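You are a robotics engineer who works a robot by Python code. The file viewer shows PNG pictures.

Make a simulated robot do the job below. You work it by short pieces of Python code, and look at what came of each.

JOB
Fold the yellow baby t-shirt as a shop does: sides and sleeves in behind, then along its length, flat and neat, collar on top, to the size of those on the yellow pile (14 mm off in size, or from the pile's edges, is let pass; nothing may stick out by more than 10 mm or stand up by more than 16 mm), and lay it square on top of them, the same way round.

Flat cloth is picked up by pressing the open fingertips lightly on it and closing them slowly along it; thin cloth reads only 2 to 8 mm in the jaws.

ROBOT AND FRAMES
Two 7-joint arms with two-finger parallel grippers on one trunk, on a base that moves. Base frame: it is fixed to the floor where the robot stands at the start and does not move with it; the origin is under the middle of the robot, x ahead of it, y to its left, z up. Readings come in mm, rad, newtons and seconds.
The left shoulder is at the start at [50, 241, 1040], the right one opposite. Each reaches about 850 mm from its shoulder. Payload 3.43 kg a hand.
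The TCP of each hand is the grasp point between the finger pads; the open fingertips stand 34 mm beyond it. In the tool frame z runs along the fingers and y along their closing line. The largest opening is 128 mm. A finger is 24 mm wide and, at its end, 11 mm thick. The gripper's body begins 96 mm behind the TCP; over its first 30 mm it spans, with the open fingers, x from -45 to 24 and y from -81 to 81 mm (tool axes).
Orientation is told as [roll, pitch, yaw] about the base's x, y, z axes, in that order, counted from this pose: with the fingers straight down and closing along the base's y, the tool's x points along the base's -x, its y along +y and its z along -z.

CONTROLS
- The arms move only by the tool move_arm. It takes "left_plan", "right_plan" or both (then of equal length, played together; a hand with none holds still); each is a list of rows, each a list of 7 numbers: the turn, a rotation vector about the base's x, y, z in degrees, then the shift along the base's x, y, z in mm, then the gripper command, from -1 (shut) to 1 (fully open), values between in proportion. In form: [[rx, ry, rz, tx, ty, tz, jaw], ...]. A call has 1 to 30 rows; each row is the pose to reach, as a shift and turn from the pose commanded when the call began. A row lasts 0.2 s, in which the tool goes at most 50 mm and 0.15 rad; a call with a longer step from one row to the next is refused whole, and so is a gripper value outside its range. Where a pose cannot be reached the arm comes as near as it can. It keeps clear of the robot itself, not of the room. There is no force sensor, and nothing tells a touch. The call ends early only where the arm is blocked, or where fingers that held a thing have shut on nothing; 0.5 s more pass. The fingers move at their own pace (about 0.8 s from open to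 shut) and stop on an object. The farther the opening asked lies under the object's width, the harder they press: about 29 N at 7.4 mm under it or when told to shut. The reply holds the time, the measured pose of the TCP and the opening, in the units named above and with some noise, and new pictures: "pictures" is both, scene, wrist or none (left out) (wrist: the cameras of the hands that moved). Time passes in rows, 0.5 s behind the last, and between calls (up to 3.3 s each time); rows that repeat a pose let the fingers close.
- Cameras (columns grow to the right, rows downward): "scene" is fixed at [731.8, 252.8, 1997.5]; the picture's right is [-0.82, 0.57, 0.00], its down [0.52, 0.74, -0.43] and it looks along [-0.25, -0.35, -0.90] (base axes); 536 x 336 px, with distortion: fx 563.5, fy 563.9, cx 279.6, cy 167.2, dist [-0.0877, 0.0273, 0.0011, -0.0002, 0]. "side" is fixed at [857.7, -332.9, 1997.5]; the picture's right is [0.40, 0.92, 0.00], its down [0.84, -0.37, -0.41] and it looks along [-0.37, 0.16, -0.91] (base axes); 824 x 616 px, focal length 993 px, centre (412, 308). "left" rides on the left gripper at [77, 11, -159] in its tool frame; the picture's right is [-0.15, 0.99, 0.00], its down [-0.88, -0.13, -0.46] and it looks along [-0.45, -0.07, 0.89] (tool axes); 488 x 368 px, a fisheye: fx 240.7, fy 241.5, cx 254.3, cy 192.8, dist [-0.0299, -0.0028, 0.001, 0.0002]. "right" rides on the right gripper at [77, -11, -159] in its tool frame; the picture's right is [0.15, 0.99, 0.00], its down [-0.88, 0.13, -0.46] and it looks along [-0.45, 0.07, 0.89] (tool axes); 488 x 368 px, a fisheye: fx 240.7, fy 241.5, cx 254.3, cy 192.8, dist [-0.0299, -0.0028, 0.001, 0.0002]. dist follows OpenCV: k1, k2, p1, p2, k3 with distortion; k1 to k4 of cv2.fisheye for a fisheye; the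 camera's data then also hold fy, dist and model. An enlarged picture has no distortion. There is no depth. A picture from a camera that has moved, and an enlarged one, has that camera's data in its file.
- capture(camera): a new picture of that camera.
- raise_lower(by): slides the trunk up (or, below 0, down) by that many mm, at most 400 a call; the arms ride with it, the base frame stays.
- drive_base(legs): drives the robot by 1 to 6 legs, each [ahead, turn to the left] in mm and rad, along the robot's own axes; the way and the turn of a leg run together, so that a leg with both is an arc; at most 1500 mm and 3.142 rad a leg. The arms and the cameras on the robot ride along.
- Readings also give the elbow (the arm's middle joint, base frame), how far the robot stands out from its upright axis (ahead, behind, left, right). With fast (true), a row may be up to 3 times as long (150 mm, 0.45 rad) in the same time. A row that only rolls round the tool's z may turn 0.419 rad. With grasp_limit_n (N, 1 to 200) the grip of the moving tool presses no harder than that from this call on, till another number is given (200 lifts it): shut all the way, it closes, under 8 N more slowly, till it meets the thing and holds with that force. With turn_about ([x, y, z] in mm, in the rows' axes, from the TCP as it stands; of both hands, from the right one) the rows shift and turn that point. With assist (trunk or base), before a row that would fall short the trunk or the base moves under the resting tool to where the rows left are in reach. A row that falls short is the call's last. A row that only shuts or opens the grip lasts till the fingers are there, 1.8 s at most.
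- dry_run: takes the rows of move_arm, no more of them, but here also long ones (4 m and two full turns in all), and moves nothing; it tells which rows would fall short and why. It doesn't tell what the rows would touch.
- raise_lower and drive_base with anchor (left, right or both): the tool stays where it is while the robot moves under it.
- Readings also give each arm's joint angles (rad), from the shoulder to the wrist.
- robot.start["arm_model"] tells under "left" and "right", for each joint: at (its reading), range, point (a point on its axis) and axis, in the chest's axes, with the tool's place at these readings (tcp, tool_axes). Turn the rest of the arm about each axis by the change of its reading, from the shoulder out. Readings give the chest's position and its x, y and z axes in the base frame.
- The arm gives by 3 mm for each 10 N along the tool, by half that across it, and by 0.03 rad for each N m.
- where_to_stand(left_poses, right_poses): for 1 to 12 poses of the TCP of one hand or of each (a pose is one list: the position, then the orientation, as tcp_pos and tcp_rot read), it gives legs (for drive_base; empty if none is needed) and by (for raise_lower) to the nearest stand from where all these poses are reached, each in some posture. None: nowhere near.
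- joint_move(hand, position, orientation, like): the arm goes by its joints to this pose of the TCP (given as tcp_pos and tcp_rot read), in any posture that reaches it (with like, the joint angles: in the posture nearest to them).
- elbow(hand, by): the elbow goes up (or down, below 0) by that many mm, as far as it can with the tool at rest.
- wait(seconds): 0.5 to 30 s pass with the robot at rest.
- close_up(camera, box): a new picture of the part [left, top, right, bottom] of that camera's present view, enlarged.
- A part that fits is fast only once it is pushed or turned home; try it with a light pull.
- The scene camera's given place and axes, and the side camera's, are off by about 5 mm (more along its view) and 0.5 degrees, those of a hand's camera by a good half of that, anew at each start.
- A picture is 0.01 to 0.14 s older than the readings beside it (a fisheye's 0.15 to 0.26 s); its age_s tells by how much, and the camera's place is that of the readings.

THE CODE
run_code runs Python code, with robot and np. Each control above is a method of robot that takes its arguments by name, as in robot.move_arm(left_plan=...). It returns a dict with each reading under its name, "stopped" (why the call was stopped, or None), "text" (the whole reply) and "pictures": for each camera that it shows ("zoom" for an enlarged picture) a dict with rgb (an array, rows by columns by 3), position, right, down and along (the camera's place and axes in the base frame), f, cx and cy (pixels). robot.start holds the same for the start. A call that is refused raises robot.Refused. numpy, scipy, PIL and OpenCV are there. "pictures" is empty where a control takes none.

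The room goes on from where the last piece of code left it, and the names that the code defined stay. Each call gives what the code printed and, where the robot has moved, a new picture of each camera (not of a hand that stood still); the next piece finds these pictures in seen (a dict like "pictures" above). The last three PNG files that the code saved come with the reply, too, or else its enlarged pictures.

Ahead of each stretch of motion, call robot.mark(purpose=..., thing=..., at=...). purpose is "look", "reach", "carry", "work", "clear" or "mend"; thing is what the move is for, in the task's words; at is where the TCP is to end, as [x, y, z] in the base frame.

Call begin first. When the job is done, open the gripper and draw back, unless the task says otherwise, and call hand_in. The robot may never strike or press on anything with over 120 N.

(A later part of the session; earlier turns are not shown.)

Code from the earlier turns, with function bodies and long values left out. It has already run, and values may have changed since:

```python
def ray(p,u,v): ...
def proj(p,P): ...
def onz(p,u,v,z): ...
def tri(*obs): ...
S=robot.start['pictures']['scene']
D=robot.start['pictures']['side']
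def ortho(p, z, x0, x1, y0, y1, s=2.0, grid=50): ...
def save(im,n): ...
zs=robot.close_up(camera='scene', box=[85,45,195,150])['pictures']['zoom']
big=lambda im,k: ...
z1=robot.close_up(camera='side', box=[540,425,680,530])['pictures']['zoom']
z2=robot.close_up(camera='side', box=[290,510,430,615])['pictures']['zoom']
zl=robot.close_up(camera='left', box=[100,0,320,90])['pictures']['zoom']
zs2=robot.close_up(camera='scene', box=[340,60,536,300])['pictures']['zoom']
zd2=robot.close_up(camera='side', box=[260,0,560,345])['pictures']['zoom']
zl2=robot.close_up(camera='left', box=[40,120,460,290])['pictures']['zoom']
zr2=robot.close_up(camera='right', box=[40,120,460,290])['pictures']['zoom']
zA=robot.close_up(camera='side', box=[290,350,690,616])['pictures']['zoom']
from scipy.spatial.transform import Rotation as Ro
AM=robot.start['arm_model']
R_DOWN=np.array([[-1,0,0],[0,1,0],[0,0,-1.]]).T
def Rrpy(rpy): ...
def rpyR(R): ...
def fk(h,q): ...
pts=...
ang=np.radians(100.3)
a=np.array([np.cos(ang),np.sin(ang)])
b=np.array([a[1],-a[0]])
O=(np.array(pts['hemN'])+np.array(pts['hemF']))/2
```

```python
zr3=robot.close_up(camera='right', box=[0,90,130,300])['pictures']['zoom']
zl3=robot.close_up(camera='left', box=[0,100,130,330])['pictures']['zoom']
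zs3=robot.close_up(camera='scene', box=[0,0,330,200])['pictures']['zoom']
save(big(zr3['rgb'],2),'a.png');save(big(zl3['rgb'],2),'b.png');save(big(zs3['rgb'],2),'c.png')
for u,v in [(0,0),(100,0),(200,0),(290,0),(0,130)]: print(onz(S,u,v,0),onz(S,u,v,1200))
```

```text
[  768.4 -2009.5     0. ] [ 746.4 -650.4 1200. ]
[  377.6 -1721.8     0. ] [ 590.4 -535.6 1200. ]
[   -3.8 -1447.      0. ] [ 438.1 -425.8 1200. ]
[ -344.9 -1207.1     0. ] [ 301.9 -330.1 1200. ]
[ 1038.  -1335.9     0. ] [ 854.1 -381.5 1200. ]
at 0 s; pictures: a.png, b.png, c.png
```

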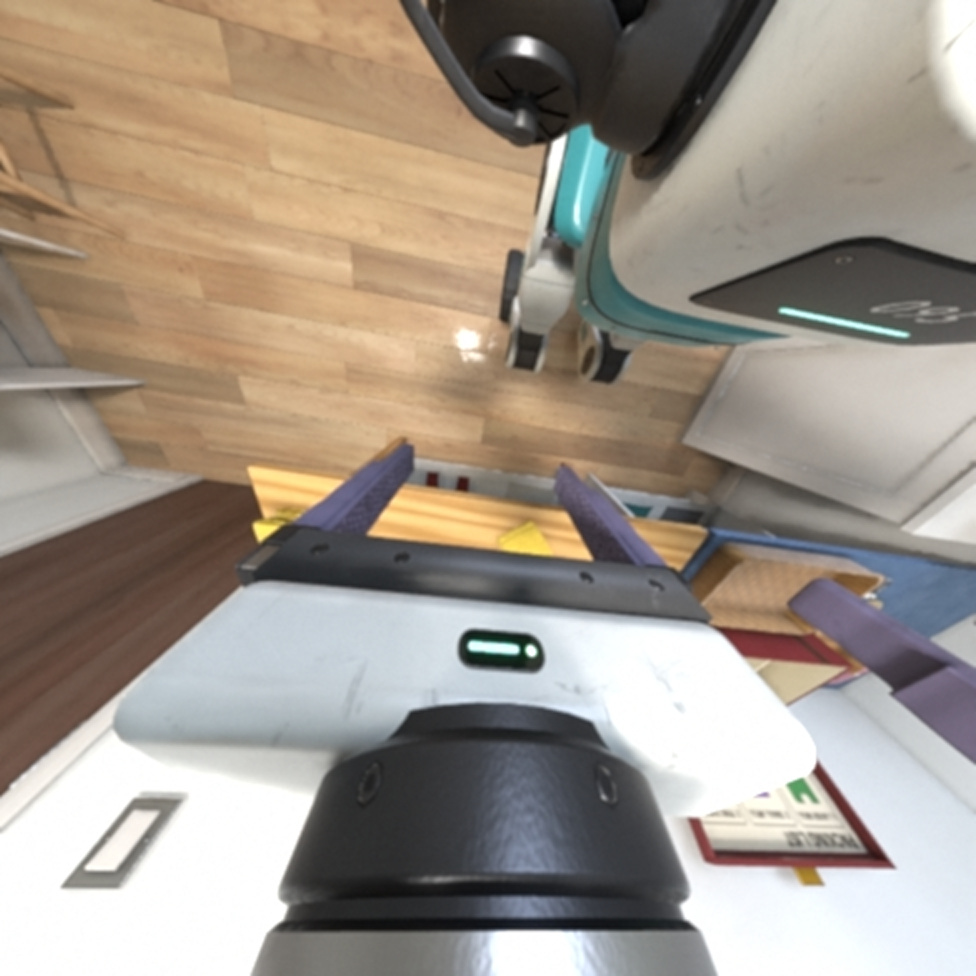

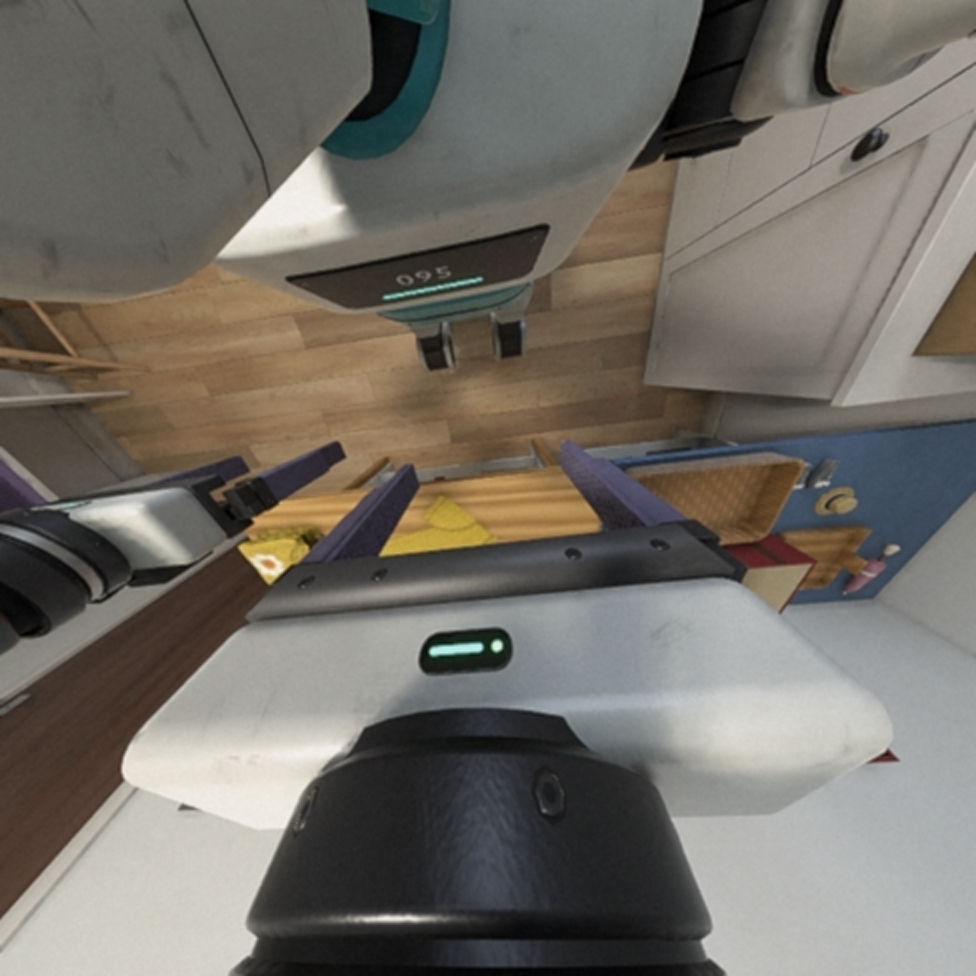

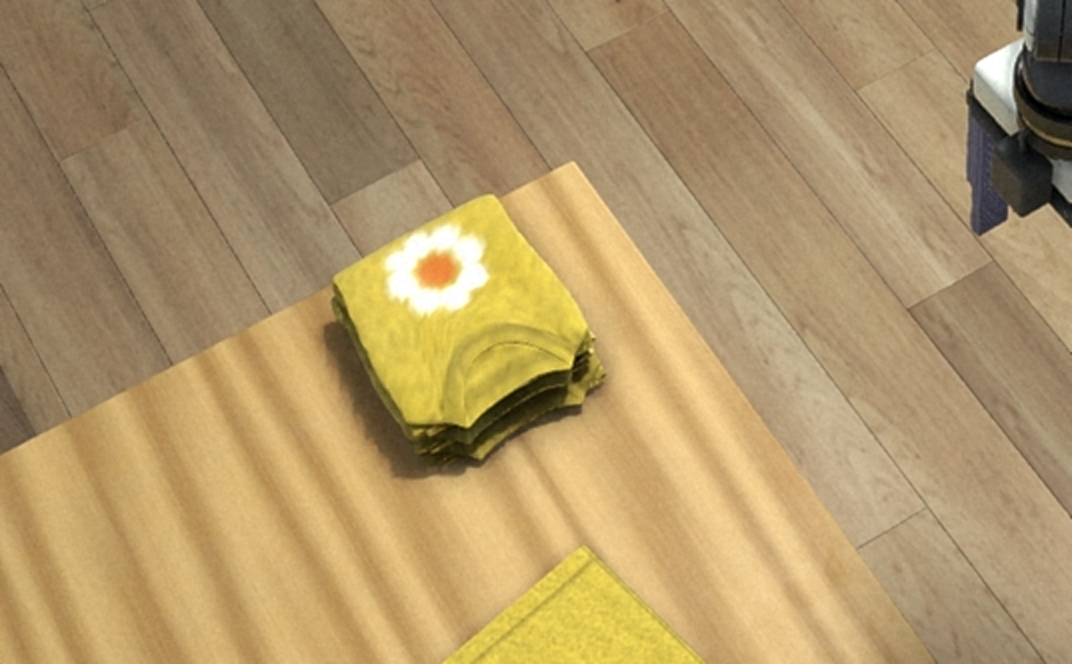

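```python
def Ryaw(yaw,lean=0,lean_dir=0):
    # yaw in deg; lean: hand's top tips toward heading lean_dir (deg)
    R=Ro.from_euler('z',yaw,degrees=True).as_matrix()@R_DOWN
    d=np.radians(lean_dir); ax=np.array([-np.sin(d),np.cos(d),0])
    return Ro.from_rotvec(ax*np.radians(lean)).as_matrix()@R
def ik(h,P,R,q0,stand,n=200):
    bx,by,hd,cz=stand; Rc=Ro.from_euler('z',hd,degrees=True).as_matrix()
    Pl=Rc.T@(np.array(P,float)-[bx,by,cz]); Rl=Rc.T@R
    q=np.array(q0,float); rg=np.array(AM[h]['range'])
    for it in range(n):
        p,r,pts,axs=fk(h,q)
        e=np.r_[(Pl-p)/300,Ro.from_matrix(Rl@r.T).as_rotvec()]
        if np.linalg.norm(e)<1e-3: break
        J=np.vstack([np.cross(axs,p-pts).T/300,axs.T])
        dq=J.T@np.linalg.solve(J@J.T+0.01*np.eye(6),e)
        dq*=min(1,0.2/np.abs(dq).max()); q=np.clip(q+dq,rg[:,0]+0.02,rg[:,1]-0.02)
    p,r,pts,axs=fk(h,q)
    return q,np.linalg.norm(Pl-p),np.linalg.norm(pts[5]-pts[1]),Rc@pts[3]+[bx,by,cz]
def chain(h,keys,stand,q0):
    q=np.array(q0);prev=None
    for name,P,yaw,lean,ld,*st in keys:
        s=st[0] if st else stand
        if prev is not None:
            for t in np.linspace(0,1,12)[1:-1]:
                q,*_=ik(h,np.array(prev[0])*(1-t)+np.array(P)*t,Ryaw(prev[1]*(1-t)+yaw*t,lean*t,ld),q,np.array(prev[2])*(1-t)+np.array(s)*t)
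        q,e,d,el=ik(h,P,Ryaw(yaw,lean,ld),q,s); prev=(P,yaw,s)
        print(h[0],name.ljust(10),'err %.0f reach %.0f'%(e,d),np.array2string(q,precision=2),el)
st=(205,-310,0,1140);Cy=-285
st2=(205,-310,-35,1140)
chain('left',[('start',(512,-276,1258),0,0,0),('pinch',(604,-28,842),100,0,0),('hang',(760,20,1135),17,10,-90),('laid',(772,Cy-75,850),0,10,-90),('cuff',(712,Cy+205,842),0,0,0),('cuffover',(712,Cy-60,850),0,25,-90),('collar',(785,Cy+55,845),-90,0,0),('collarover',(470,Cy+55,860),-90,0,0)],st,AM['left']['at'])
chain('left',[('start',(512,-276,1258),0,0,0),('pinch',(604,-28,842),280,0,0),('hang',(760,20,1135),197,10,-90),('laid',(772,Cy-75,850),180,10,-90),('cuff',(712,Cy+205,842),180,0,0),('cuffover',(712,Cy-60,850),180,25,-90),('collar',(785,Cy+55,845),270,0,0),('collarover',(470,Cy+55,860),270,0,0),('fold',(610,Cy+55,850),270,0,0),('pile',(640,-615,900),180,0,0,st2)],st,AM['left']['at'])
chain('right',[('start',(500,-541,1160),0,0,0),('pinch',(659,-331,842),-80,0,0),('hang',(465,-70,1135),-163,10,-90),('laid',(464,Cy-75,850),-180,10,-90),('hem',(464,Cy+125,842),-180,0,0),('hemover',(464,Cy+25,850),-180,25,-90),('collar',(785,Cy-55,845),-270,0,0),('collarover',(470,Cy-55,860),-270,0,0),('fold',(610,Cy-55,850),-270,0,0),('pile',(532,-615,900),-360,0,0,st2)],st,AM['right']['at'])
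```

```text
l start      err 0 reach 484 [ 2.7   0.24 -1.82  1.45 -0.5   1.78 -1.97] [ 391.4  -12.6 1413.3]
l pinch      err 0 reach 357 [ 2.17  0.87 -2.55  2.03 -1.41  0.98 -0.47] [ 437.8  160.  1243.6]
l hang       err 0 reach 556 [ 2.27  0.5  -2.18  0.99 -1.12  1.78 -2.52] [ 477.5   65.  1310.5]
l laid       err 51 reach 611 [ 1.49 -0.38 -1.81  0.22 -1.52  1.56 -2.45] [ 534.1 -202.3 1112.6]
l cuff       err 0 reach 461 [ 1.6   0.73 -1.81  1.56 -1.54  1.35 -2.31] [ 499.6  122.6 1143. ]
l cuffover   err 12 reach 596 [ 1.47 -0.38 -1.74  0.58 -1.75  1.78 -2.17] [ 533.5 -202.5 1107.6]
l collar     err 3 reach 552 [ 1.51  0.2  -1.67  1.02 -1.57  1.44 -2.98] [ 561.9  -25.8 1118.8]
l collarover err 0 reach 272 [ 1.79  0.44 -1.94  2.35 -1.62  1.24 -2.83] [ 538.5   45.6 1194.8]
l start      err 0 reach 484 [ 2.7   0.24 -1.82  1.45 -0.5   1.78 -1.97] [ 391.4  -12.6 1413.3]
l pinch      err 0 reach 357 [ 2.17  0.87 -2.55  2.03 -1.41  0.98  2.67] [ 437.8  159.9 1243.6]
l hang       err 0 reach 556 [ 2.27  0.5  -2.18  0.99 -1.12  1.78  0.62] [ 477.6   64.9 1310.5]
l laid       err 51 reach 611 [ 1.49 -0.38 -1.81  0.22 -1.52  1.56  0.69] [ 534.1 -202.3 1112.6]
l cuff       err 0 reach 461 [ 1.6   0.73 -1.81  1.56 -1.54  1.35  0.83] [ 499.6  122.6 1142.9]
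l cuffover   err 13 reach 596 [ 1.47 -0.38 -1.74  0.57 -1.76  1.78  0.97] [ 533.4 -202.6 1107.5]
l collar     err 0 reach 557 [ 1.43  0.19 -1.5   0.98 -1.71  1.53  2.36] [ 560.3  -31.  1097.4]
l collarover err 32 reach 269 [ 0.82  0.38 -1.09  2.36 -2.03  1.99  2.98] [476.4  31.  946.4]
l fold       err 0 reach 394 [ 0.99  0.4  -1.07  1.87 -2.03  1.93  2.83] [505.4  34.2 987.9]
l pile       err 0 reach 538 [ 1.34  0.04 -1.19  1.12 -1.95  1.79  1.6 ] [ 630.  -320.3 1076.8]
r start      err 0 reach 354 [-0.15  2.34  0.81  2.04 -0.64  1.63 -2.26] [ 301.6 -764.4 1361. ]
r pinch      err 167 reach 431 [-1.13  2.55  1.06  1.71 -1.33  1.07 -0.41] [ 500.3 -710.8 1244.3]
r hang       err 294 reach 430 [-0.75  2.55  1.57  1.71 -0.8   1.2   1.47] [ 436.7 -708.7 1336.7]
r laid       err 66 reach 257 [-1.13  2.55  1.03  2.4  -1.72  0.9   1.96] [ 500.3 -711.  1243.8]
r hem        err 291 reach 335 [-1.13  2.55  1.28  2.11 -1.55  1.1   2.23] [ 499.4 -709.4 1248.4]
r hemover    err 135 reach 271 [-1.13  2.55  1.05  2.36 -1.98  0.67  2.21] [ 500.3 -710.8 1244.2]
r collar     err 243 reach 513 [-1.13  2.55  1.02  1.28 -1.16  1.11  2.53] [ 500.3 -711.1 1243.5]
r collarover err 115 reach 285 [-1.13  2.55  1.17  2.3  -1.55  1.15  2.98] [ 499.9 -710.  1246.4]
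r fold       err 133 reach 393 [-1.13  2.55  1.07  1.88 -1.39  1.08  2.98] [ 500.2 -710.7 1244.5]
r pile       err 115 reach 387 [-0.72  2.55  0.41  1.9  -0.46  0.5   2.98] [ 163.6 -779.8 1324.5]
at 0 s; pictures: none, as the robot has not moved
```

```python
def margin(h,P,lean,ld,st):
    bx,by,hd,cz=st;d=np.radians(ld);l=np.radians(lean)
    up=np.array([np.sin(l)*np.cos(d),np.sin(l)*np.sin(d),np.cos(l)])
    tip=np.array(P,float); W=tip+270*up; B=tip+150*up
    c,s=np.cos(np.radians(hd)),np.sin(np.radians(hd)); Rc=np.array([[c,s,0],[-s,c,0],[0,0,1]])
    W=Rc@(W-[bx,by,cz]);B=Rc@(B-[bx,by,cz])
    if h=='right': W[1]*=-1
    v=W-[50,241,0];D_=np.linalg.norm(v)
    m1=605-D_
    if D_<610:
        n=v/D_;aa=(310.6**2-300.7**2+D_**2)/(2*D_);r=np.sqrt(max(310.6**2-aa**2,0))
        m2=aa*n[1]+r*np.sqrt(1-n[1]**2)+310.6*np.sin(0.40)
    else: m2=m1
    m3=min(W[0],B[0])-148-55
    return min(m1,m2,m3)
def keys(phi):
    u=np.array([np.cos(np.radians(phi)),np.sin(np.radians(phi)),0]);w=np.array([-u[1],u[0],0]);z=np.array([0,0,1.])
    H=np.array([0,0,810.]);H[0]=455-min((134*w)[0],(266*u+219*w)[0],(-75*w)[0])
    ld=phi-90
    k1=[('right',H+14*u+165*w+190*z,20,ld),('left',H+322*u+285*w+275*z,15,ld),('right',H+14*u-75*w,10,ld),('left',H+322*u-75*w,10,ld)]
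    k2=[('right',H+14*u+125*w,0,0),('left',H+262*u+205*w,0,0),('right',H+14*u+25*w,20,ld),('left',H+262*u-62*w,20,ld)]
    k3=[('left',H+335*u+55*w,0,0),('right',H+335*u-55*w,0,0),('left',H+25*u+55*w,0,0),('right',H+25*u-55*w,0,0)]
    return H,k1,k2,k3
def baseok(bx,hd):
    t=np.radians(hd); return bx+148*np.cos(t)+160*abs(np.sin(t))<415
for phi in (0,10,20,30,45,60,90):
    H,k1,k2,k3=keys(phi)
    best=None;b12=None;b3=None
    for bx in range(130,270,15):
        for by in range(-260,300,20):
            m12=max((min(margin(*k,(bx,by,hd,1140)) for k in k1+k2),hd) for hd in range(-40,41,5) if baseok(bx,hd) or hd==0)
            m3=max((min(margin(*k,(bx,by,hd,1100)) for k in k3),hd) for hd in range(-40,41,5) if baseok(bx,hd) or hd==0)
            t=(round(min(m12[0],m3[0])),bx,by,round(m12[0]),m12[1],round(m3[0]),m3[1])
            if best is None or t>best: best=t
            t=(round(m12[0]),bx,by,m12[1]); b12=t if b12 is None or t>b12 else b12
            t=(round(m3[0]),bx,by,m3[1]); b3=t if b3 is None or t>b3 else b3
    print(phi,H,best,b12,b3)
```

```text
0 [455.   0. 810.] (12, 220, 40, 12, -15, 43, -5) (13, 190, 160, -40) (52, 220, 0, 0)
10 [478.3   0.  810. ] (16, 220, 80, 16, -20, 33, 0) (22, 205, 120, -30) (48, 250, 160, -5)
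20 [500.8   0.  810. ] (19, 220, 80, 19, -20, 19, 5) (30, 190, 180, -40) (51, 250, 160, 0)
30 [522.   0. 810.] (21, 220, 100, 28, -20, 21, 10) (38, 205, 140, -30) (44, 265, 180, 0)
45 [549.8   0.  810. ] (27, 220, 120, 41, -20, 27, 15) (44, 190, 100, -25) (32, 265, 180, 0)
60 [571.   0. 810.] (26, 235, 140, 31, -10, 26, 10) (43, 205, 60, -10) (33, 265, 180, 0)
90 [674.   0. 810.] (0, 235, 200, 0, 5, 1, 0) (22, 235, -60, 5) (5, 265, 200, 0)
at 0 s; pictures: none, as the robot has not moved
```

```python
st0=robot.start
def dr(Lk,Rk):
    def rows(h,ks):
        P0=np.array(st0[h+'_tcp_pos']);R0_=Rrpy(st0[h+'_tcp_rot'])
        return [list(Ro.from_matrix(Ryaw(*k[1])@R0_.T).as_rotvec(degrees=True))+list(np.array(k[0])-P0)+[0] for k in ks]
    r=robot.dry_run(left_plan=rows('left',Lk),right_plan=rows('right',Rk)); print(r['text']); return r
for sep in (55,):
  for yl,yr in (([90,180,270],[-90,-180,-270]),([90,180,270],[-30,-60,-90]),([30,60,90],[-30,-60,-90]),([-30,-60,-90],[-30,-60,-90])):
    print('---',sep,yl,yr)
    r=dr([((350,150,1050),(y,)) for y in yl]+[((350,sep,1000),(yl[-1],))],[((350,-200,1050),(y,)) for y in yr]+[((350,-sep,1000),(yr[-1],))])
print(r.keys())
```

```text
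--- 55 [90, 180, 270] [-90, -180, -270]
left hand would fall short: row 3, 4 (row 3: joint 6, 7 at its end (1 is at the shoulder); short by 2.0 mm and 0.297 rad; another posture of the arm reaches the last pose; with assist the robot looks for a place from which the rows are in reach)
right hand would fall short: row 2, 3, 4 (row 2: joint 6, 7 at its end (1 is at the shoulder); short by 1.0 mm and 2.007 rad; the last pose is in reach with the trunk moved by -150.0 mm; with assist the robot looks for a place from which the rows are in reach)
--- 55 [90, 180, 270] [-30, -60, -90]
left hand would fall short: row 3, 4 (row 3: joint 6, 7 at its end (1 is at the shoulder); short by 2.0 mm and 0.297 rad; another posture of the arm reaches the last pose; with assist the robot looks for a place from which the rows are in reach)
right hand would fall short: row 4 (row 4: joint 2 at its end (1 is at the shoulder); short by 59.0 mm and 0.0 rad; the last pose is in reach with the trunk moved by 100.0 mm; with assist the robot looks for a place from which the rows are in reach)
--- 55 [30, 60, 90] [-30, -60, -90]
right hand would fall short: row 4 (row 4: joint 2 at its end (1 is at the shoulder); short by 59.0 mm and 0.0 rad; the last pose is in reach with the trunk moved by 100.0 mm; with assist the robot looks for a place from which the rows are in reach)
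--- 55 [-30, -60, -90] [-30, -60, -90]
left hand would fall short: row 3, 4 (row 3: joint 6, 7 at its end (1 is at the shoulder); short by 1.0 mm and 0.314 rad; another posture of the arm reaches the last pose; with assist the robot looks for a place from which the rows are in reach)
right hand would fall short: row 4 (row 4: joint 2 at its end (1 is at the shoulder); short by 59.0 mm and 0.0 rad; the last pose is in reach with the trunk moved by 100.0 mm; with assist the robot looks for a place from which the rows are in reach)
dict_keys(['stopped', 'text', 'left hand would fall short', 'right hand would fall short', 'pictures'])
at 0 s; pictures: scene, side
```

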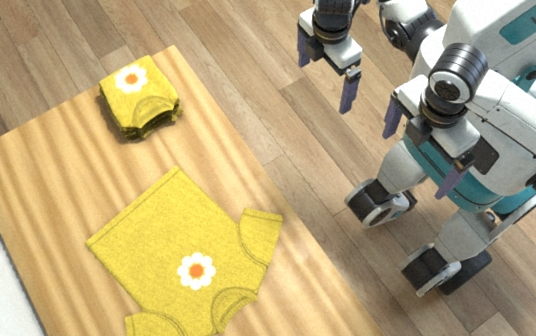

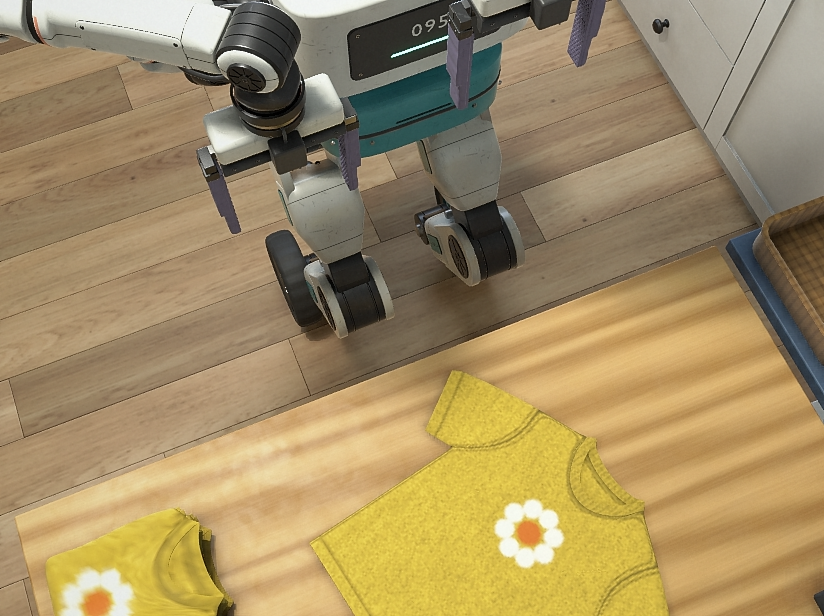

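```python
def ik_sw(h,P,R,stand,sw,q0,n=300):
    # sw: elbow swivel in deg, 0 = straight out to the side, 90 = straight up
    bx,by,hd,cz=stand; Rc=Ro.from_euler('z',hd,degrees=True).as_matrix()
    Pl=Rc.T@(np.array(P,float)-[bx,by,cz]); Rl=Rc.T@R
    sg=1 if h=='left' else -1
    Sh=np.array([50,241.2*sg,0]);W=Pl-236*Rl[:,2];v=W-Sh;D_=min(np.linalg.norm(v),609);nn=v/np.linalg.norm(v)
    aa=(310.6**2-300.7**2+D_**2)/(2*D_);r=np.sqrt(max(310.6**2-aa**2,0))
    e1=np.cross([0,0,1],nn)*sg;e1/=np.linalg.norm(e1);e2=np.cross(nn,e1)*sg
    E=Sh+aa*nn+r*(np.cos(np.radians(sw))*e1+np.sin(np.radians(sw))*e2)
    q=np.array(q0,float)
    for it in range(n):
        p,rr,pts,axs=fk(h,q)
        e=np.r_[(Pl-p)/300,Ro.from_matrix(Rl@rr.T).as_rotvec(),(E-pts[3])/600]
        if np.linalg.norm(e)<2e-3: break
        Je=np.cross(axs,pts[3]-pts).T/600;Je[:,3:]=0
        J=np.vstack([np.cross(axs,p-pts).T/300,axs.T,Je])
        dq=np.linalg.solve(J.T@J+0.003*np.eye(7),J.T@e);dq*=min(1,0.2/np.abs(dq).max());q+=dq
    q=(q+np.pi)%(2*np.pi)-np.pi
    return q,np.linalg.norm(v),Rc@pts[3]+[bx,by,cz]
phi=40;U=np.array([np.cos(np.radians(phi)),np.sin(np.radians(phi)),0]);Wv=np.array([-U[1],U[0],0]);EZ=np.array([0,0,1.])
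H=np.array([555,-355,810.])
def tcp_from_tip(tip,R): return np.array(tip)-34*R[:,2]
s1=(228,-240,-20,1130);s3=(228,-240,15,1130);s4=(228,-240,-40,1130);ld=phi-90
KL=[('hover',(604,-28,920),-80,0,0,s1),('hang',H+322*U+285*Wv+280*EZ,phi-180+8,15,ld,s1),('laid',H+322*U-75*Wv,phi-180,12,ld,s1),('cuff',H+262*U+205*Wv,phi-180,0,0,s1),('cuffover',H+262*U-62*Wv,phi-180,20,ld,s1),('collar',H+335*U+55*Wv,phi-90,0,0,s3),('collarover',H+25*U+55*Wv,phi-90,10,phi+180,s3),('fold',H+160*U+55*Wv,phi-90,0,0,s3),('pile',(640,-615,865),-180,0,0,s4)]
KR=[('hover',(659,-331,920),100,0,0,s1),('hang',H+14*U+165*Wv+195*EZ,phi+8,20,ld,s1),('laid',H+14*U-75*Wv,phi,12,ld,s1),('hem',H+14*U+125*Wv,phi,0,0,s1),('hemover',H+14*U+25*Wv,phi,20,ld,s1),('collar',H+335*U-55*Wv,phi+90,0,0,s3),('collarover',H+25*U-55*Wv,phi+90,10,phi+180,s3),('fold',H+160*U-55*Wv,phi+90,0,0,s3),('pile',(532,-615,865),0,0,0,s4)]
for h,K in (('left',KL),('right',KR)):
    q=np.array([2.0,0.7,-2.2,1.6,1.7,-1.2,0])
    for n,tip,yaw,lean,l_d,s in K:
        R=Ryaw(yaw,lean,l_d);q,d,el=ik_sw(h,tcp_from_tip(tip,R),R,s,35,q)
        print(h[0],n.ljust(10),np.array(tip)[:2],'reach %.0f'%d,np.array2string(q,precision=2),el)
def simdrive(legs,p=(-3.5,-0.1,-0.001)):
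    x,y,t=p
    for l,a_ in legs:
        for i in range(100):
            t+=a_/200;x+=l/100*np.cos(t);y+=l/100*np.sin(t);t+=a_/200
    return x,y,np.degrees(t)
print(simdrive([[80,-0.95],[175,0],[88,0.6]]))
```

```text
l hover      [604 -28] reach 254 [-3.09  0.92  3.08  2.42  2.04 -1.1  -0.35] [ 452.4  198.1 1317.7]
l hang       [618.5  70.3] reach 380 [-2.95  0.75 -3.13  1.93  2.34 -1.75 -1.71] [ 408.2  175.7 1356.7]
l laid       [ 849.9 -205.5] reach 574 [ 1.71  0.29 -2.22  0.83  2.08 -1.45 -1.68] [ 664.6  -64.5 1161.3]
l cuff       [623.9 -29.6] reach 271 [ 2.68  1.06 -3.09  2.35  1.6  -0.94 -1.19] [ 529.9  194.4 1257.2]
l cuffover   [ 795.6 -234.1] reach 572 [ 1.7   0.19 -2.2   0.85  2.09 -1.57 -1.56] [ 659.8  -96.  1157.6]
l collar     [776.3 -97.5] reach 574 [ 1.72 -0.11 -2.16  0.83  2.11 -1.25 -0.33] [ 521.    36.8 1164.9]
l collarover [ 538.8 -296.8] reach 444 [ 1.94 -0.42 -1.95  1.65  1.78 -1.17  0.83] [ 502.3  -63.9 1221.8]
l fold       [ 642.2 -210. ] reach 482 [ 1.87 -0.13 -2.08  1.46  1.98 -1.09  0.27] [ 512.8   27.5 1211.5]
l pile       [ 640 -615] reach 571 [ 1.82 -0.12 -2.1   0.86  2.14 -1.33 -1.6 ] [ 615.2 -321.2 1195. ]
r hover      [ 659 -331] reach 495 [ 2.04 -0.04 -1.97  1.39  2.13 -1.29 -0.84] [ 465.5 -549.5 1263. ]
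r hang       [ 459.7 -219.6] reach 401 [ 2.25  0.07 -1.73  1.84  2.53 -1.14  0.34] [ 421.7 -567.7 1322.2]
r laid       [ 613.9 -403.5] reach 462 [ 1.89  0.2  -2.18  1.56  2.18 -1.05 -0.  ] [ 454.8 -626.8 1215.1]
r hem        [ 485.4 -250.2] reach 378 [ 1.97 -0.2  -1.98  1.94  1.81 -0.99  0.94] [ 482.1 -504.5 1240.5]
r hemover    [ 549.7 -326.8] reach 430 [ 1.9   0.14 -2.16  1.71  2.28 -0.93  0.11] [ 462.3 -609.6 1218.7]
r collar     [ 847.  -181.8] reach 582 [ 1.7   0.07 -2.18  0.76  2.11 -1.27 -1.44] [ 638.6 -384.  1158.3]
r collarover [ 609.5 -381.1] reach 246 [ 2.35  0.9  -2.71  2.45  1.34 -0.82 -0.6 ] [ 549.1 -650.3 1256.6]
r fold       [ 712.9 -294.3] reach 412 [ 2.    0.54 -2.32  1.79  1.87 -1.02 -0.98] [ 621.7 -536.9 1232.6]
r pile       [ 532 -615] reach 449 [ 2.03  0.33 -2.18  1.62  2.02 -1.14  0.36] [ 267.  -696.6 1251.7]
(np.float64(235.57215643054514), np.float64(-230.37494371731205), np.float64(-20.110818609091975))
at 0 s; pictures: none, as the robot has not moved
```

```python
print(simdrive([[80,-0.99],[175,0],[88,0.64]]))
robot.mark(purpose='reach',thing='yellow baby t-shirt',at=[604,-28,842])
r=robot.raise_lower(by=90); print(r['text'])
r=robot.drive_base(legs=[[80,-0.99],[175,0],[88,0.64]]); print(r['text'])
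```

```text
(np.float64(227.647286743081), np.float64(-236.82445088082468), np.float64(-20.110818609092213))
time: 1.7
left_tcp_pos: [303.9, 33.9, 1247.9]
left_tcp_rot: [0.0, -0.003, 0.002]
left_width: 128.0
left_joint angles: [2.704, 0.248, -1.822, 1.456, -0.501, 1.78, -1.96]
left_elbow: [184.0, 298.0, 1404.0]
right_tcp_pos: [292.0, -231.5, 1148.8]
right_tcp_rot: [0.002, 0.0, 0.0]
right_width: 128.0
right_joint angles: [-0.14, 2.328, 0.81, 2.047, -0.641, 1.634, -2.25]
right_elbow: [95.0, -456.0, 1349.0]
trunk travel left (down, up): [-301.0, 100.0]
robot x, y, heading: [-3.5, -0.1, -0.001]
stands out: [350.0, 280.0, 360.0, 530.0]
chest position: [0.2, -0.0, 1129.7]
chest axes: [[1.0, 0.0, -0.0002], [0.0, 1.0, 0.0], [0.0002, 0.0, 1.0]]
time: 7.5
left_tcp_pos: [525.5, -317.3, 1248.3]
left_tcp_rot: [0.0, -0.003, -0.365]
left_width: 128.0
left_joint angles: [2.704, 0.248, -1.82, 1.456, -0.501, 1.782, -1.958]
left_elbow: [509.0, -28.0, 1404.0]
right_tcp_pos: [419.9, -560.6, 1149.2]
right_tcp_rot: [0.002, -0.002, -0.367]
right_width: 128.0
right_joint angles: [-0.14, 2.332, 0.812, 2.047, -0.639, 1.634, -2.25]
right_elbow: [156.0, -700.0, 1350.0]
trunk travel left (down, up): [-301.0, 100.0]
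robot x, y, heading: [229.0, -243.0, -0.366]
stands out: [350.0, 280.0, 360.0, 530.0]
chest position: [230.0, -240.7, 1129.8]
chest axes: [[0.9341, -0.3571, 0.0004], [0.3571, 0.9341, 0.0003], [-0.0005, -0.0002, 1.0]]
at 8 s; pictures: scene, right, left, side
```

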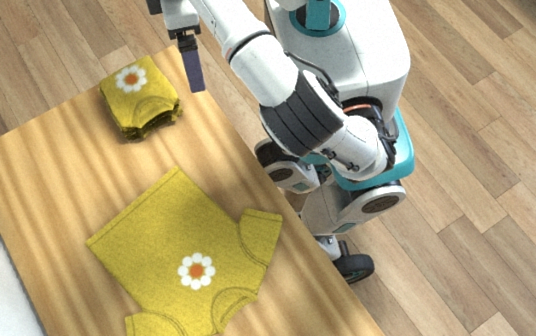

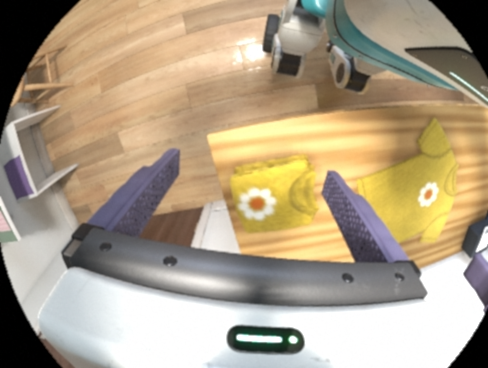

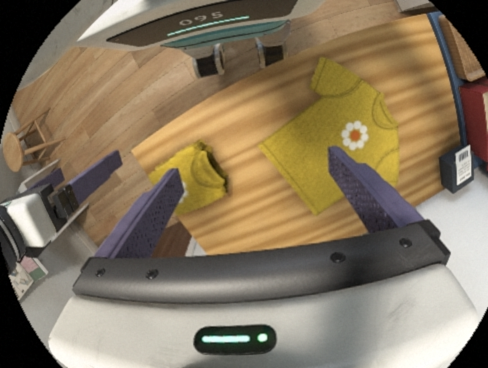

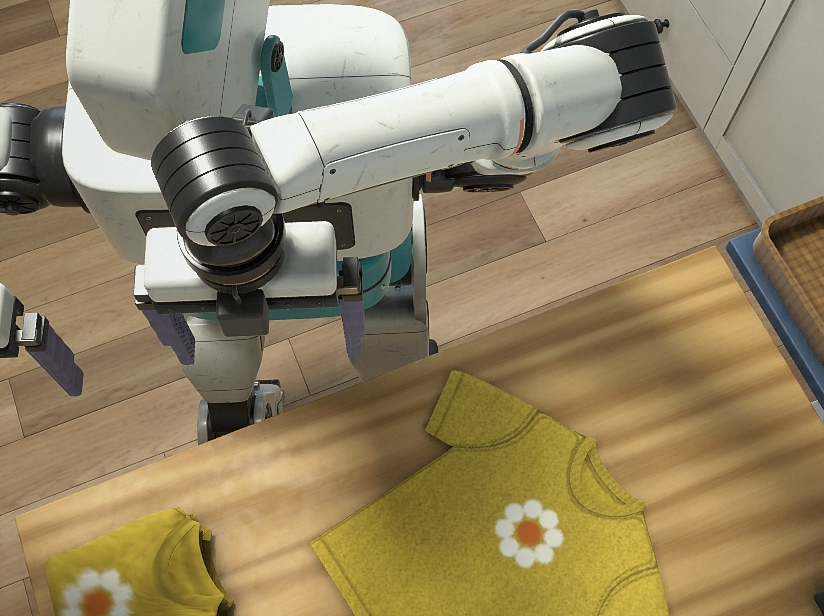

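```python
V1=dict(seen)
zR_p=robot.close_up(camera='right', box=[200,120,330,250])['pictures']['zoom']
zR_s=robot.close_up(camera='right', box=[345,110,470,255])['pictures']['zoom']
zL_s=robot.close_up(camera='left', box=[250,50,410,220])['pictures']['zoom']
print('box',onz(seen['left'],455,190,810),onz(seen['left'],443,178,810))
save(big(zR_p['rgb'],2),'a.png');save(big(zR_s['rgb'],2),'b.png');save(big(zL_s['rgb'],2),'c.png')
```

```text
box [1090.4  243.9  810. ] [1001.4  180.6  810. ]
at 8 s; pictures: a.png, b.png, c.png
```

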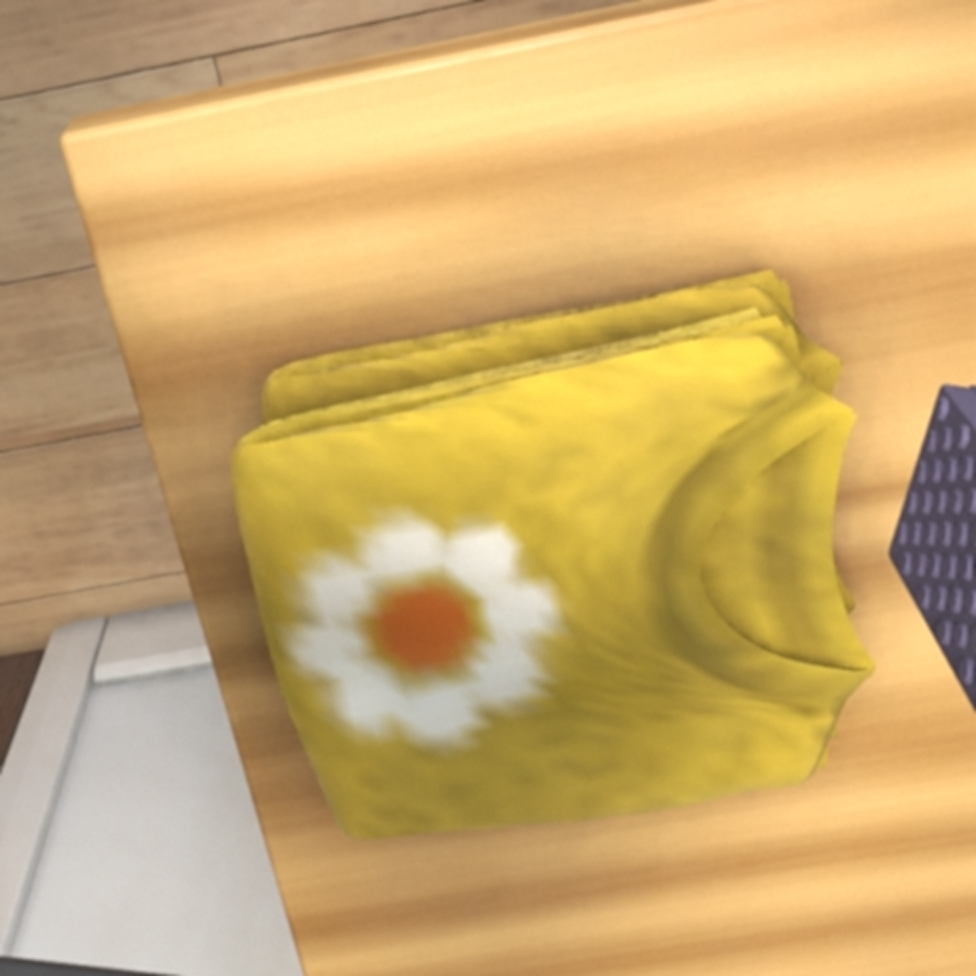

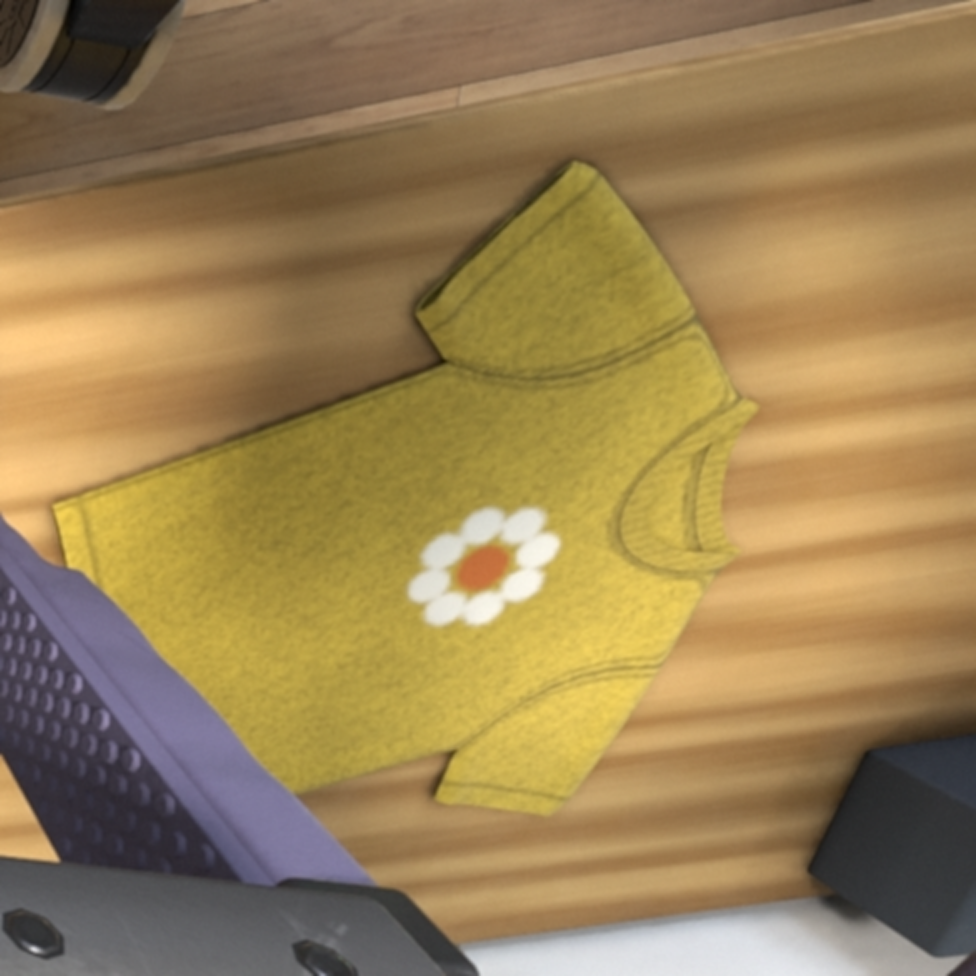

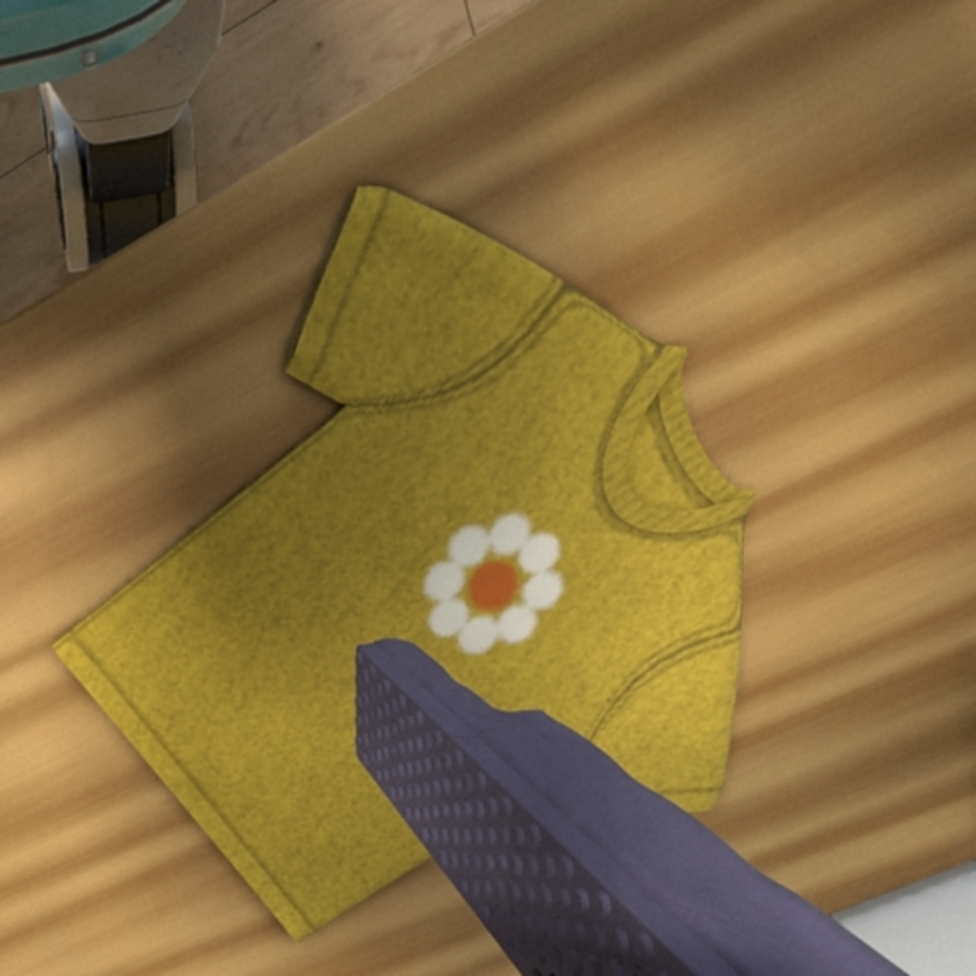

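```python
from scipy.optimize import least_squares
OBS=[]
def addobs(cam,base,p,name,u,v,sig=0.001):
    o,d=ray(p,u,v); M=np.array([base['right'],base['down'],base['along']],float)
    Uo,_,Vt=np.linalg.svd(M);M=Uo@Vt
    OBS.append((cam,np.array(base['position'],float),M,M@d,name,sig))
h2=lambda u,v:((u+0.5)/2-0.5,(v+0.5)/2-0.5)
for n,u,v in [('hemN',52,506),('flower',483,568),('tipN',759,407),('tipF',740,553),('armN',445,361),('cuffoN',575,161)]: addobs('right',V1['right'],zR_s,n,*h2(u,v))
for n,u,v in [('pflower',425,626),('ptipN',855,412),('ptipF',876,668),('tcorner',61,135)]: addobs('right',V1['right'],zR_p,n,*h2(u,v),0.002)
for n,u,v in [('hemN',51,647),('hemF',300,941),('flower',493,586),('tipN',686,347),('tipF',755,492),('armN',343,404),('cuffoN',358,186)]: addobs('left',V1['left'],zL_s,n,*h2(u,v))
for n,u,v in [('tipN',331,79),('tipF',617,448)]: addobs('side',D,z1,n,u,v,0.0004)
addobs('side',D,z2,'hemN',114,191,0.0004)
for n,x,y in [('flower',697.3,-111.5),('armN',564.5,-152),('cuffoN',473.5,-110)]: addobs('side',D,D,n,*proj(D,[x,y,810])[0],0.0006)
for n,x,y in [('pflower',583.5,-593),('ptipN',543,-461),('ptipF',632,-461.5)]: addobs('side',D,D,n,*proj(D,[x,y,862])[0],0.001)
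addobs('side',D,D,'tcorner',16,516,0.0015)
for n,u,v in [('pflower',483,219),('ptipN',747,413),('ptipF',543,526),('tcorner',751,4)]: addobs('scene',S,zs,n,*h2(u,v),0.001)
zS1=robot.close_up(camera='scene', box=[75,155,305,336])['pictures']['zoom']
zS2=robot.close_up(camera='scene', box=[150,235,310,335])['pictures']['zoom']
save(big(zS1['rgb'],2),'a.png');save(big(zS2['rgb'],2),'b.png')
```

```text
at 8 s; pictures: a.png, b.png
```

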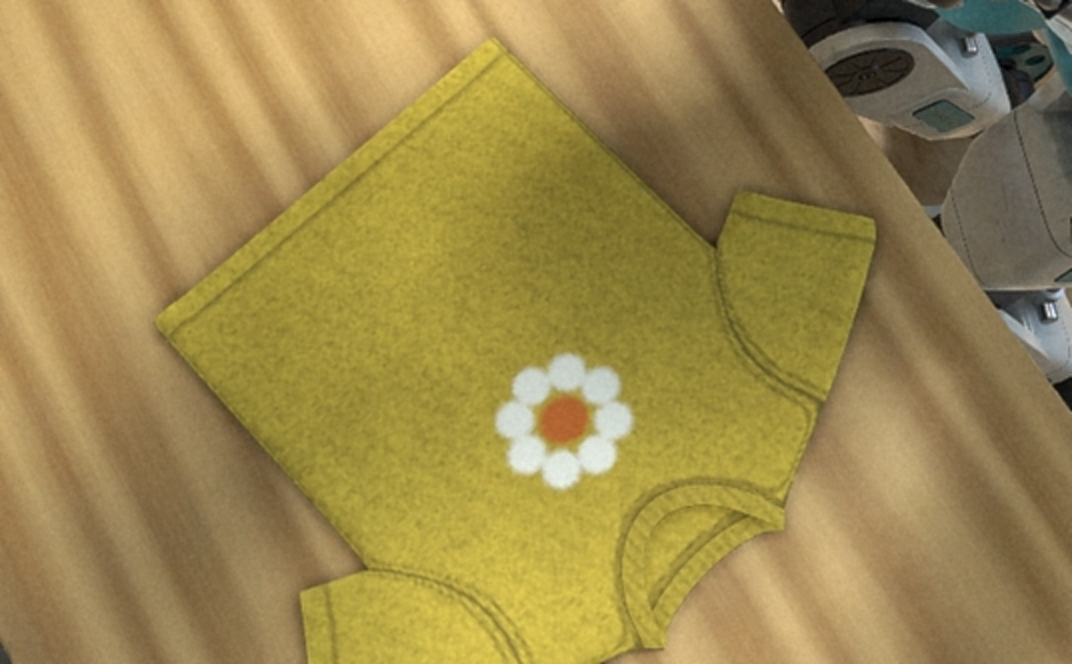

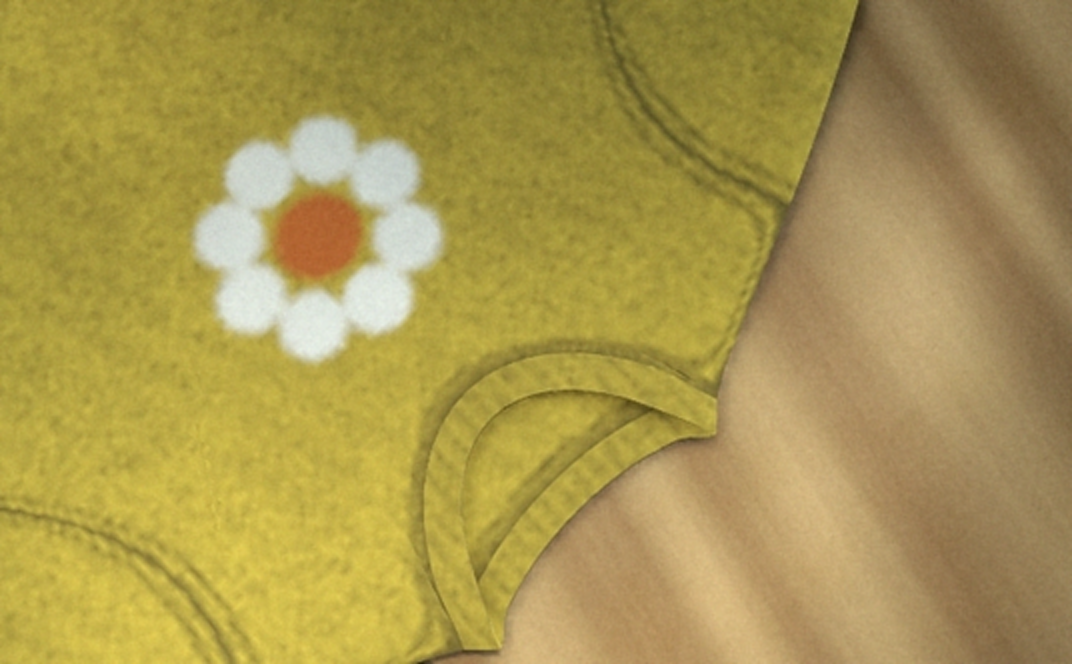

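```python
for n,u,v in [('hemN',494,37),('hemF',155,324),('armN',717,246),('cuffoN',875,219)]: addobs('scene',S,zS1,n,*h2(u,v),0.0008)
for n,u,v in [('flower',318,236),('tipN',716,434),('tipF',501,649)]: addobs('scene',S,zS2,n,*h2(u,v),0.0005)
CAMS=['scene','side','left','right'];PRI={'scene':(5,0.5),'side':(5,0.5),'left':(2.5,0.27),'right':(2.5,0.27)}
def solveBA(extra=None):
    names=sorted({o[4] for o in OBS});X0=[]
    for n in names:
        A=np.zeros((3,3));bb=np.zeros(3)
        for c,o,M,d,nm,s in OBS:
            if nm==n: dd=M.T@d;Q=np.eye(3)-np.outer(dd,dd);A+=Q;bb+=Q@o
        X0.append(np.linalg.lstsq(A,bb,rcond=None)[0])
    def res(x):
        X=dict(zip(names,x[24:].reshape(-1,3)));out=[]
        for c,o,M,d,nm,s in OBS:
            k=CAMS.index(c)*6
            v=M@(X[nm]-o)-x[k:k+3];v/=np.linalg.norm(v)
            out+=list(np.cross(Ro.from_rotvec(x[k+3:k+6]/1000).apply(d),v)/s)
        for i,c in enumerate(CAMS):
            out+=list(x[6*i:6*i+3]/PRI[c][0]/np.array([0.7,0.7,1.2]))+list(x[6*i+3:6*i+6]/1000/np.radians(PRI[c][1])/0.7)
        fl=[X[n][2] for n in ('hemN','hemF','flower','tipN','tipF','armN','cuffoN')]
        out+=list((np.array(fl)-np.mean(fl))/1.0)
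        if extra: out+=list(extra(X))
        return np.array(out)
    s=least_squares(res,np.r_[np.zeros(24),np.ravel(X0)])
    sd=np.sqrt(np.diag(np.linalg.inv(s.jac.T@s.jac)))
    print('cost',2*s.cost,len(OBS))
    for i,c in enumerate(CAMS): print(c,s.x[6*i:6*i+6])
    for i,n in enumerate(names): print(n.ljust(8),s.x[24+3*i:27+3*i],sd[24+3*i:27+3*i])
    return {c:s.x[6*i:6*i+6] for i,c in enumerate(CAMS)},dict(zip(names,s.x[24:].reshape(-1,3)))
CAL,PT=solveBA()
def fix(cam,base,p=None):
    p=dict(p or base);M=np.array([base['right'],base['down'],base['along']],float);c=CAL[cam]
    Rw=Ro.from_rotvec(M.T@c[3:]/1000).as_matrix()
    p['position']=np.array(p['position'])+M.T@c[:3]
    for k in ('right','down','along'): p[k]=Rw@np.array(p[k])
    return p
```

```text
cost 11.746025164918969 38
scene [-1.1 -0.5 -0.7  0.6 -3.7  1.4]
side [ 0.4 -0.1 -3.1  0.6  0.2  0. ]
left [-0.5 -0.7  2.   2.6 -1.2  0.4]
right [ 0.5  0.3 -1.4 -0.4  2.  -0.4]
armN     [ 567.3 -153.3  823.2] [2.  2.  3.8]
cuffoN   [ 478.  -111.5  824.4] [1.9 2.1 3.8]
flower   [ 700.1 -113.2  824.7] [2.4 2.1 3.8]
hemF     [ 872.6 -304.7  824.5] [3.1 2.  3.9]
hemN     [ 606.8 -354.4  823.9] [2.1 1.7 3.8]
pflower  [ 587.2 -589.9  876.6] [2.2 2.1 4.1]
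ptipF    [ 633.8 -460.5  871.3] [2.3 1.8 3.9]
ptipN    [ 547.1 -459.1  874. ] [2.  1.8 3.9]
tcorner  [ 436.9 -663.9  819.8] [2.1 2.8 5.6]
tipF     [721.6  30.6 823.8] [2.5 2.6 3.8]
tipN     [629.5  13.7 823.5] [2.2 2.5 3.8]
at 8 s; pictures: none, as the robot has not moved
```

```python
ZC=824
O=(PT['hemN']+PT['hemF'])/2;T=(PT['tipN']+PT['tipF'])/2
a3=T-O;a3[2]=0;print(np.linalg.norm(a3));a3/=np.linalg.norm(a3);b3=np.array([a3[1],-a3[0],0]);print(np.degrees(np.arctan2(a3[1],a3[0])))
for n in ('hemN','hemF','armN','cuffoN','flower','tipN','tipF'): print(n,round((PT[n]-O)@a3,1),round((PT[n]-O)@b3,1))
PL=O+318*a3-77*b3;PR=O+16*a3-77*b3;print(PL,PR)
stA=(230,-240.7,np.degrees(-0.366),1130)
last=r
LIKE={}
for h,P,yaw,sw in (('left',PL,-79.6,10),('right',PR,100.4,35)):
    R=Ryaw(yaw);Pt=np.array([P[0],P[1],ZC+34+100])
    q,d,el=ik_sw(h,Pt,R,stA,sw,np.array([2.0,0.7,-2.2,1.6,1.7,-1.2,0]));LIKE[h]=(Pt,R,q)
    print(h,np.array2string(q,precision=2),d,el)
    q0=np.array(r[h+'_joint angles']);Rc=Ro.from_euler('z',stA[2],degrees=True).as_matrix()
    for t in np.linspace(0,1,9):
        p,rr,pts,_=fk(h,q0*(1-t)+q*t);print('  ',Rc@p+[230,-240.7,1130],Rc@rr[:,2],Rc@pts[3]+[230,-240.7,1130])
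```

```text
357.482605060339
100.337657339424
hemN -0.6 -135.2
hemF 0.6 135.2
armN 204.3 -138.0
cuffoN 261.5 -218.3
flower 220.0 -0.1
tipN 357.5 -46.8
tipF 357.5 46.8
[606.9 -30.5 824.2] [ 661.  -327.6  824.2]
left [-3.04  1.31 -3.07  2.42  1.87 -1.49 -0.19] 252.11949761892186 [ 481.2  242.  1211.7]
   [ 525.2 -317.4 1248.8] [ 0. -0. -1.] [ 508.5  -27.9 1404.4]
   [ 522.9 -369.4 1044.1] [-0.8 -0.2 -0.6] [ 652.8  -39.3 1241.5]
   [ 430.1 -362.7  849.6] [-0.8 -0.5 -0. ] [ 657.3    1.4 1036.8]
   [ 199.7 -245.8  715.4] [-0.7 -0.8 -0. ] [540.2  86.1 904.6]
   [-99.  -36.1 874.8] [-0.9 -0.5 -0. ] [387.8 181.  906.6]
   [-102.2   94.8 1338.2] [-0.7 -0.2  0.7] [ 295.7  248.6 1018.5]
   [ 326.3   37.3 1604.9] [ 0.3 -0.3  0.9] [ 307.7  271.3 1154. ]
   [ 704.1  -62.8 1338.5] [ 0.9 -0.3 -0.2] [ 394.2  259.9 1227.6]
   [606.9 -30.6 958. ] [-0.  0. -1.] [ 481.2  242.  1211.7]
right [ 2.04 -0.07 -1.96  1.36  2.14 -1.3  -0.86] 500.03529715182367 [ 464.6 -544.7 1262.8]
   [ 419.9 -560.7 1149.4] [ 0. -0. -1.] [ 155.6 -700.1 1350.2]
   [ 463.8 -543.1 1226.2] [ 0.4  0.6 -0.7] [  90.9 -738.8 1276.9]
   [ 502.1 -613.8 1339.9] [0.7 0.7 0.1] [  79.  -768.4 1185.3]
   [ 556.8 -734.4 1374.8] [0.7 0.4 0.6] [ 123.  -786.  1104.9]
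   [ 678.5 -769.5 1313.9] [0.8 0.1 0.5] [ 209.  -786.1 1061. ]
   [ 807.6 -642.  1221.3] [1.  0.2 0.2] [ 310.6 -763.  1066. ]
   [ 834.6 -437.  1121.1] [ 0.8  0.5 -0.3] [ 399.2 -713.4 1115.2]
   [ 757.4 -313.4 1015.6] [ 0.4  0.5 -0.8] [ 453.2 -638.4 1189.4]
   [ 661.1 -327.6  958. ] [-0. -0. -1.] [ 464.6 -544.7 1262.8]
at 8 s; pictures: none, as the robot has not moved
```

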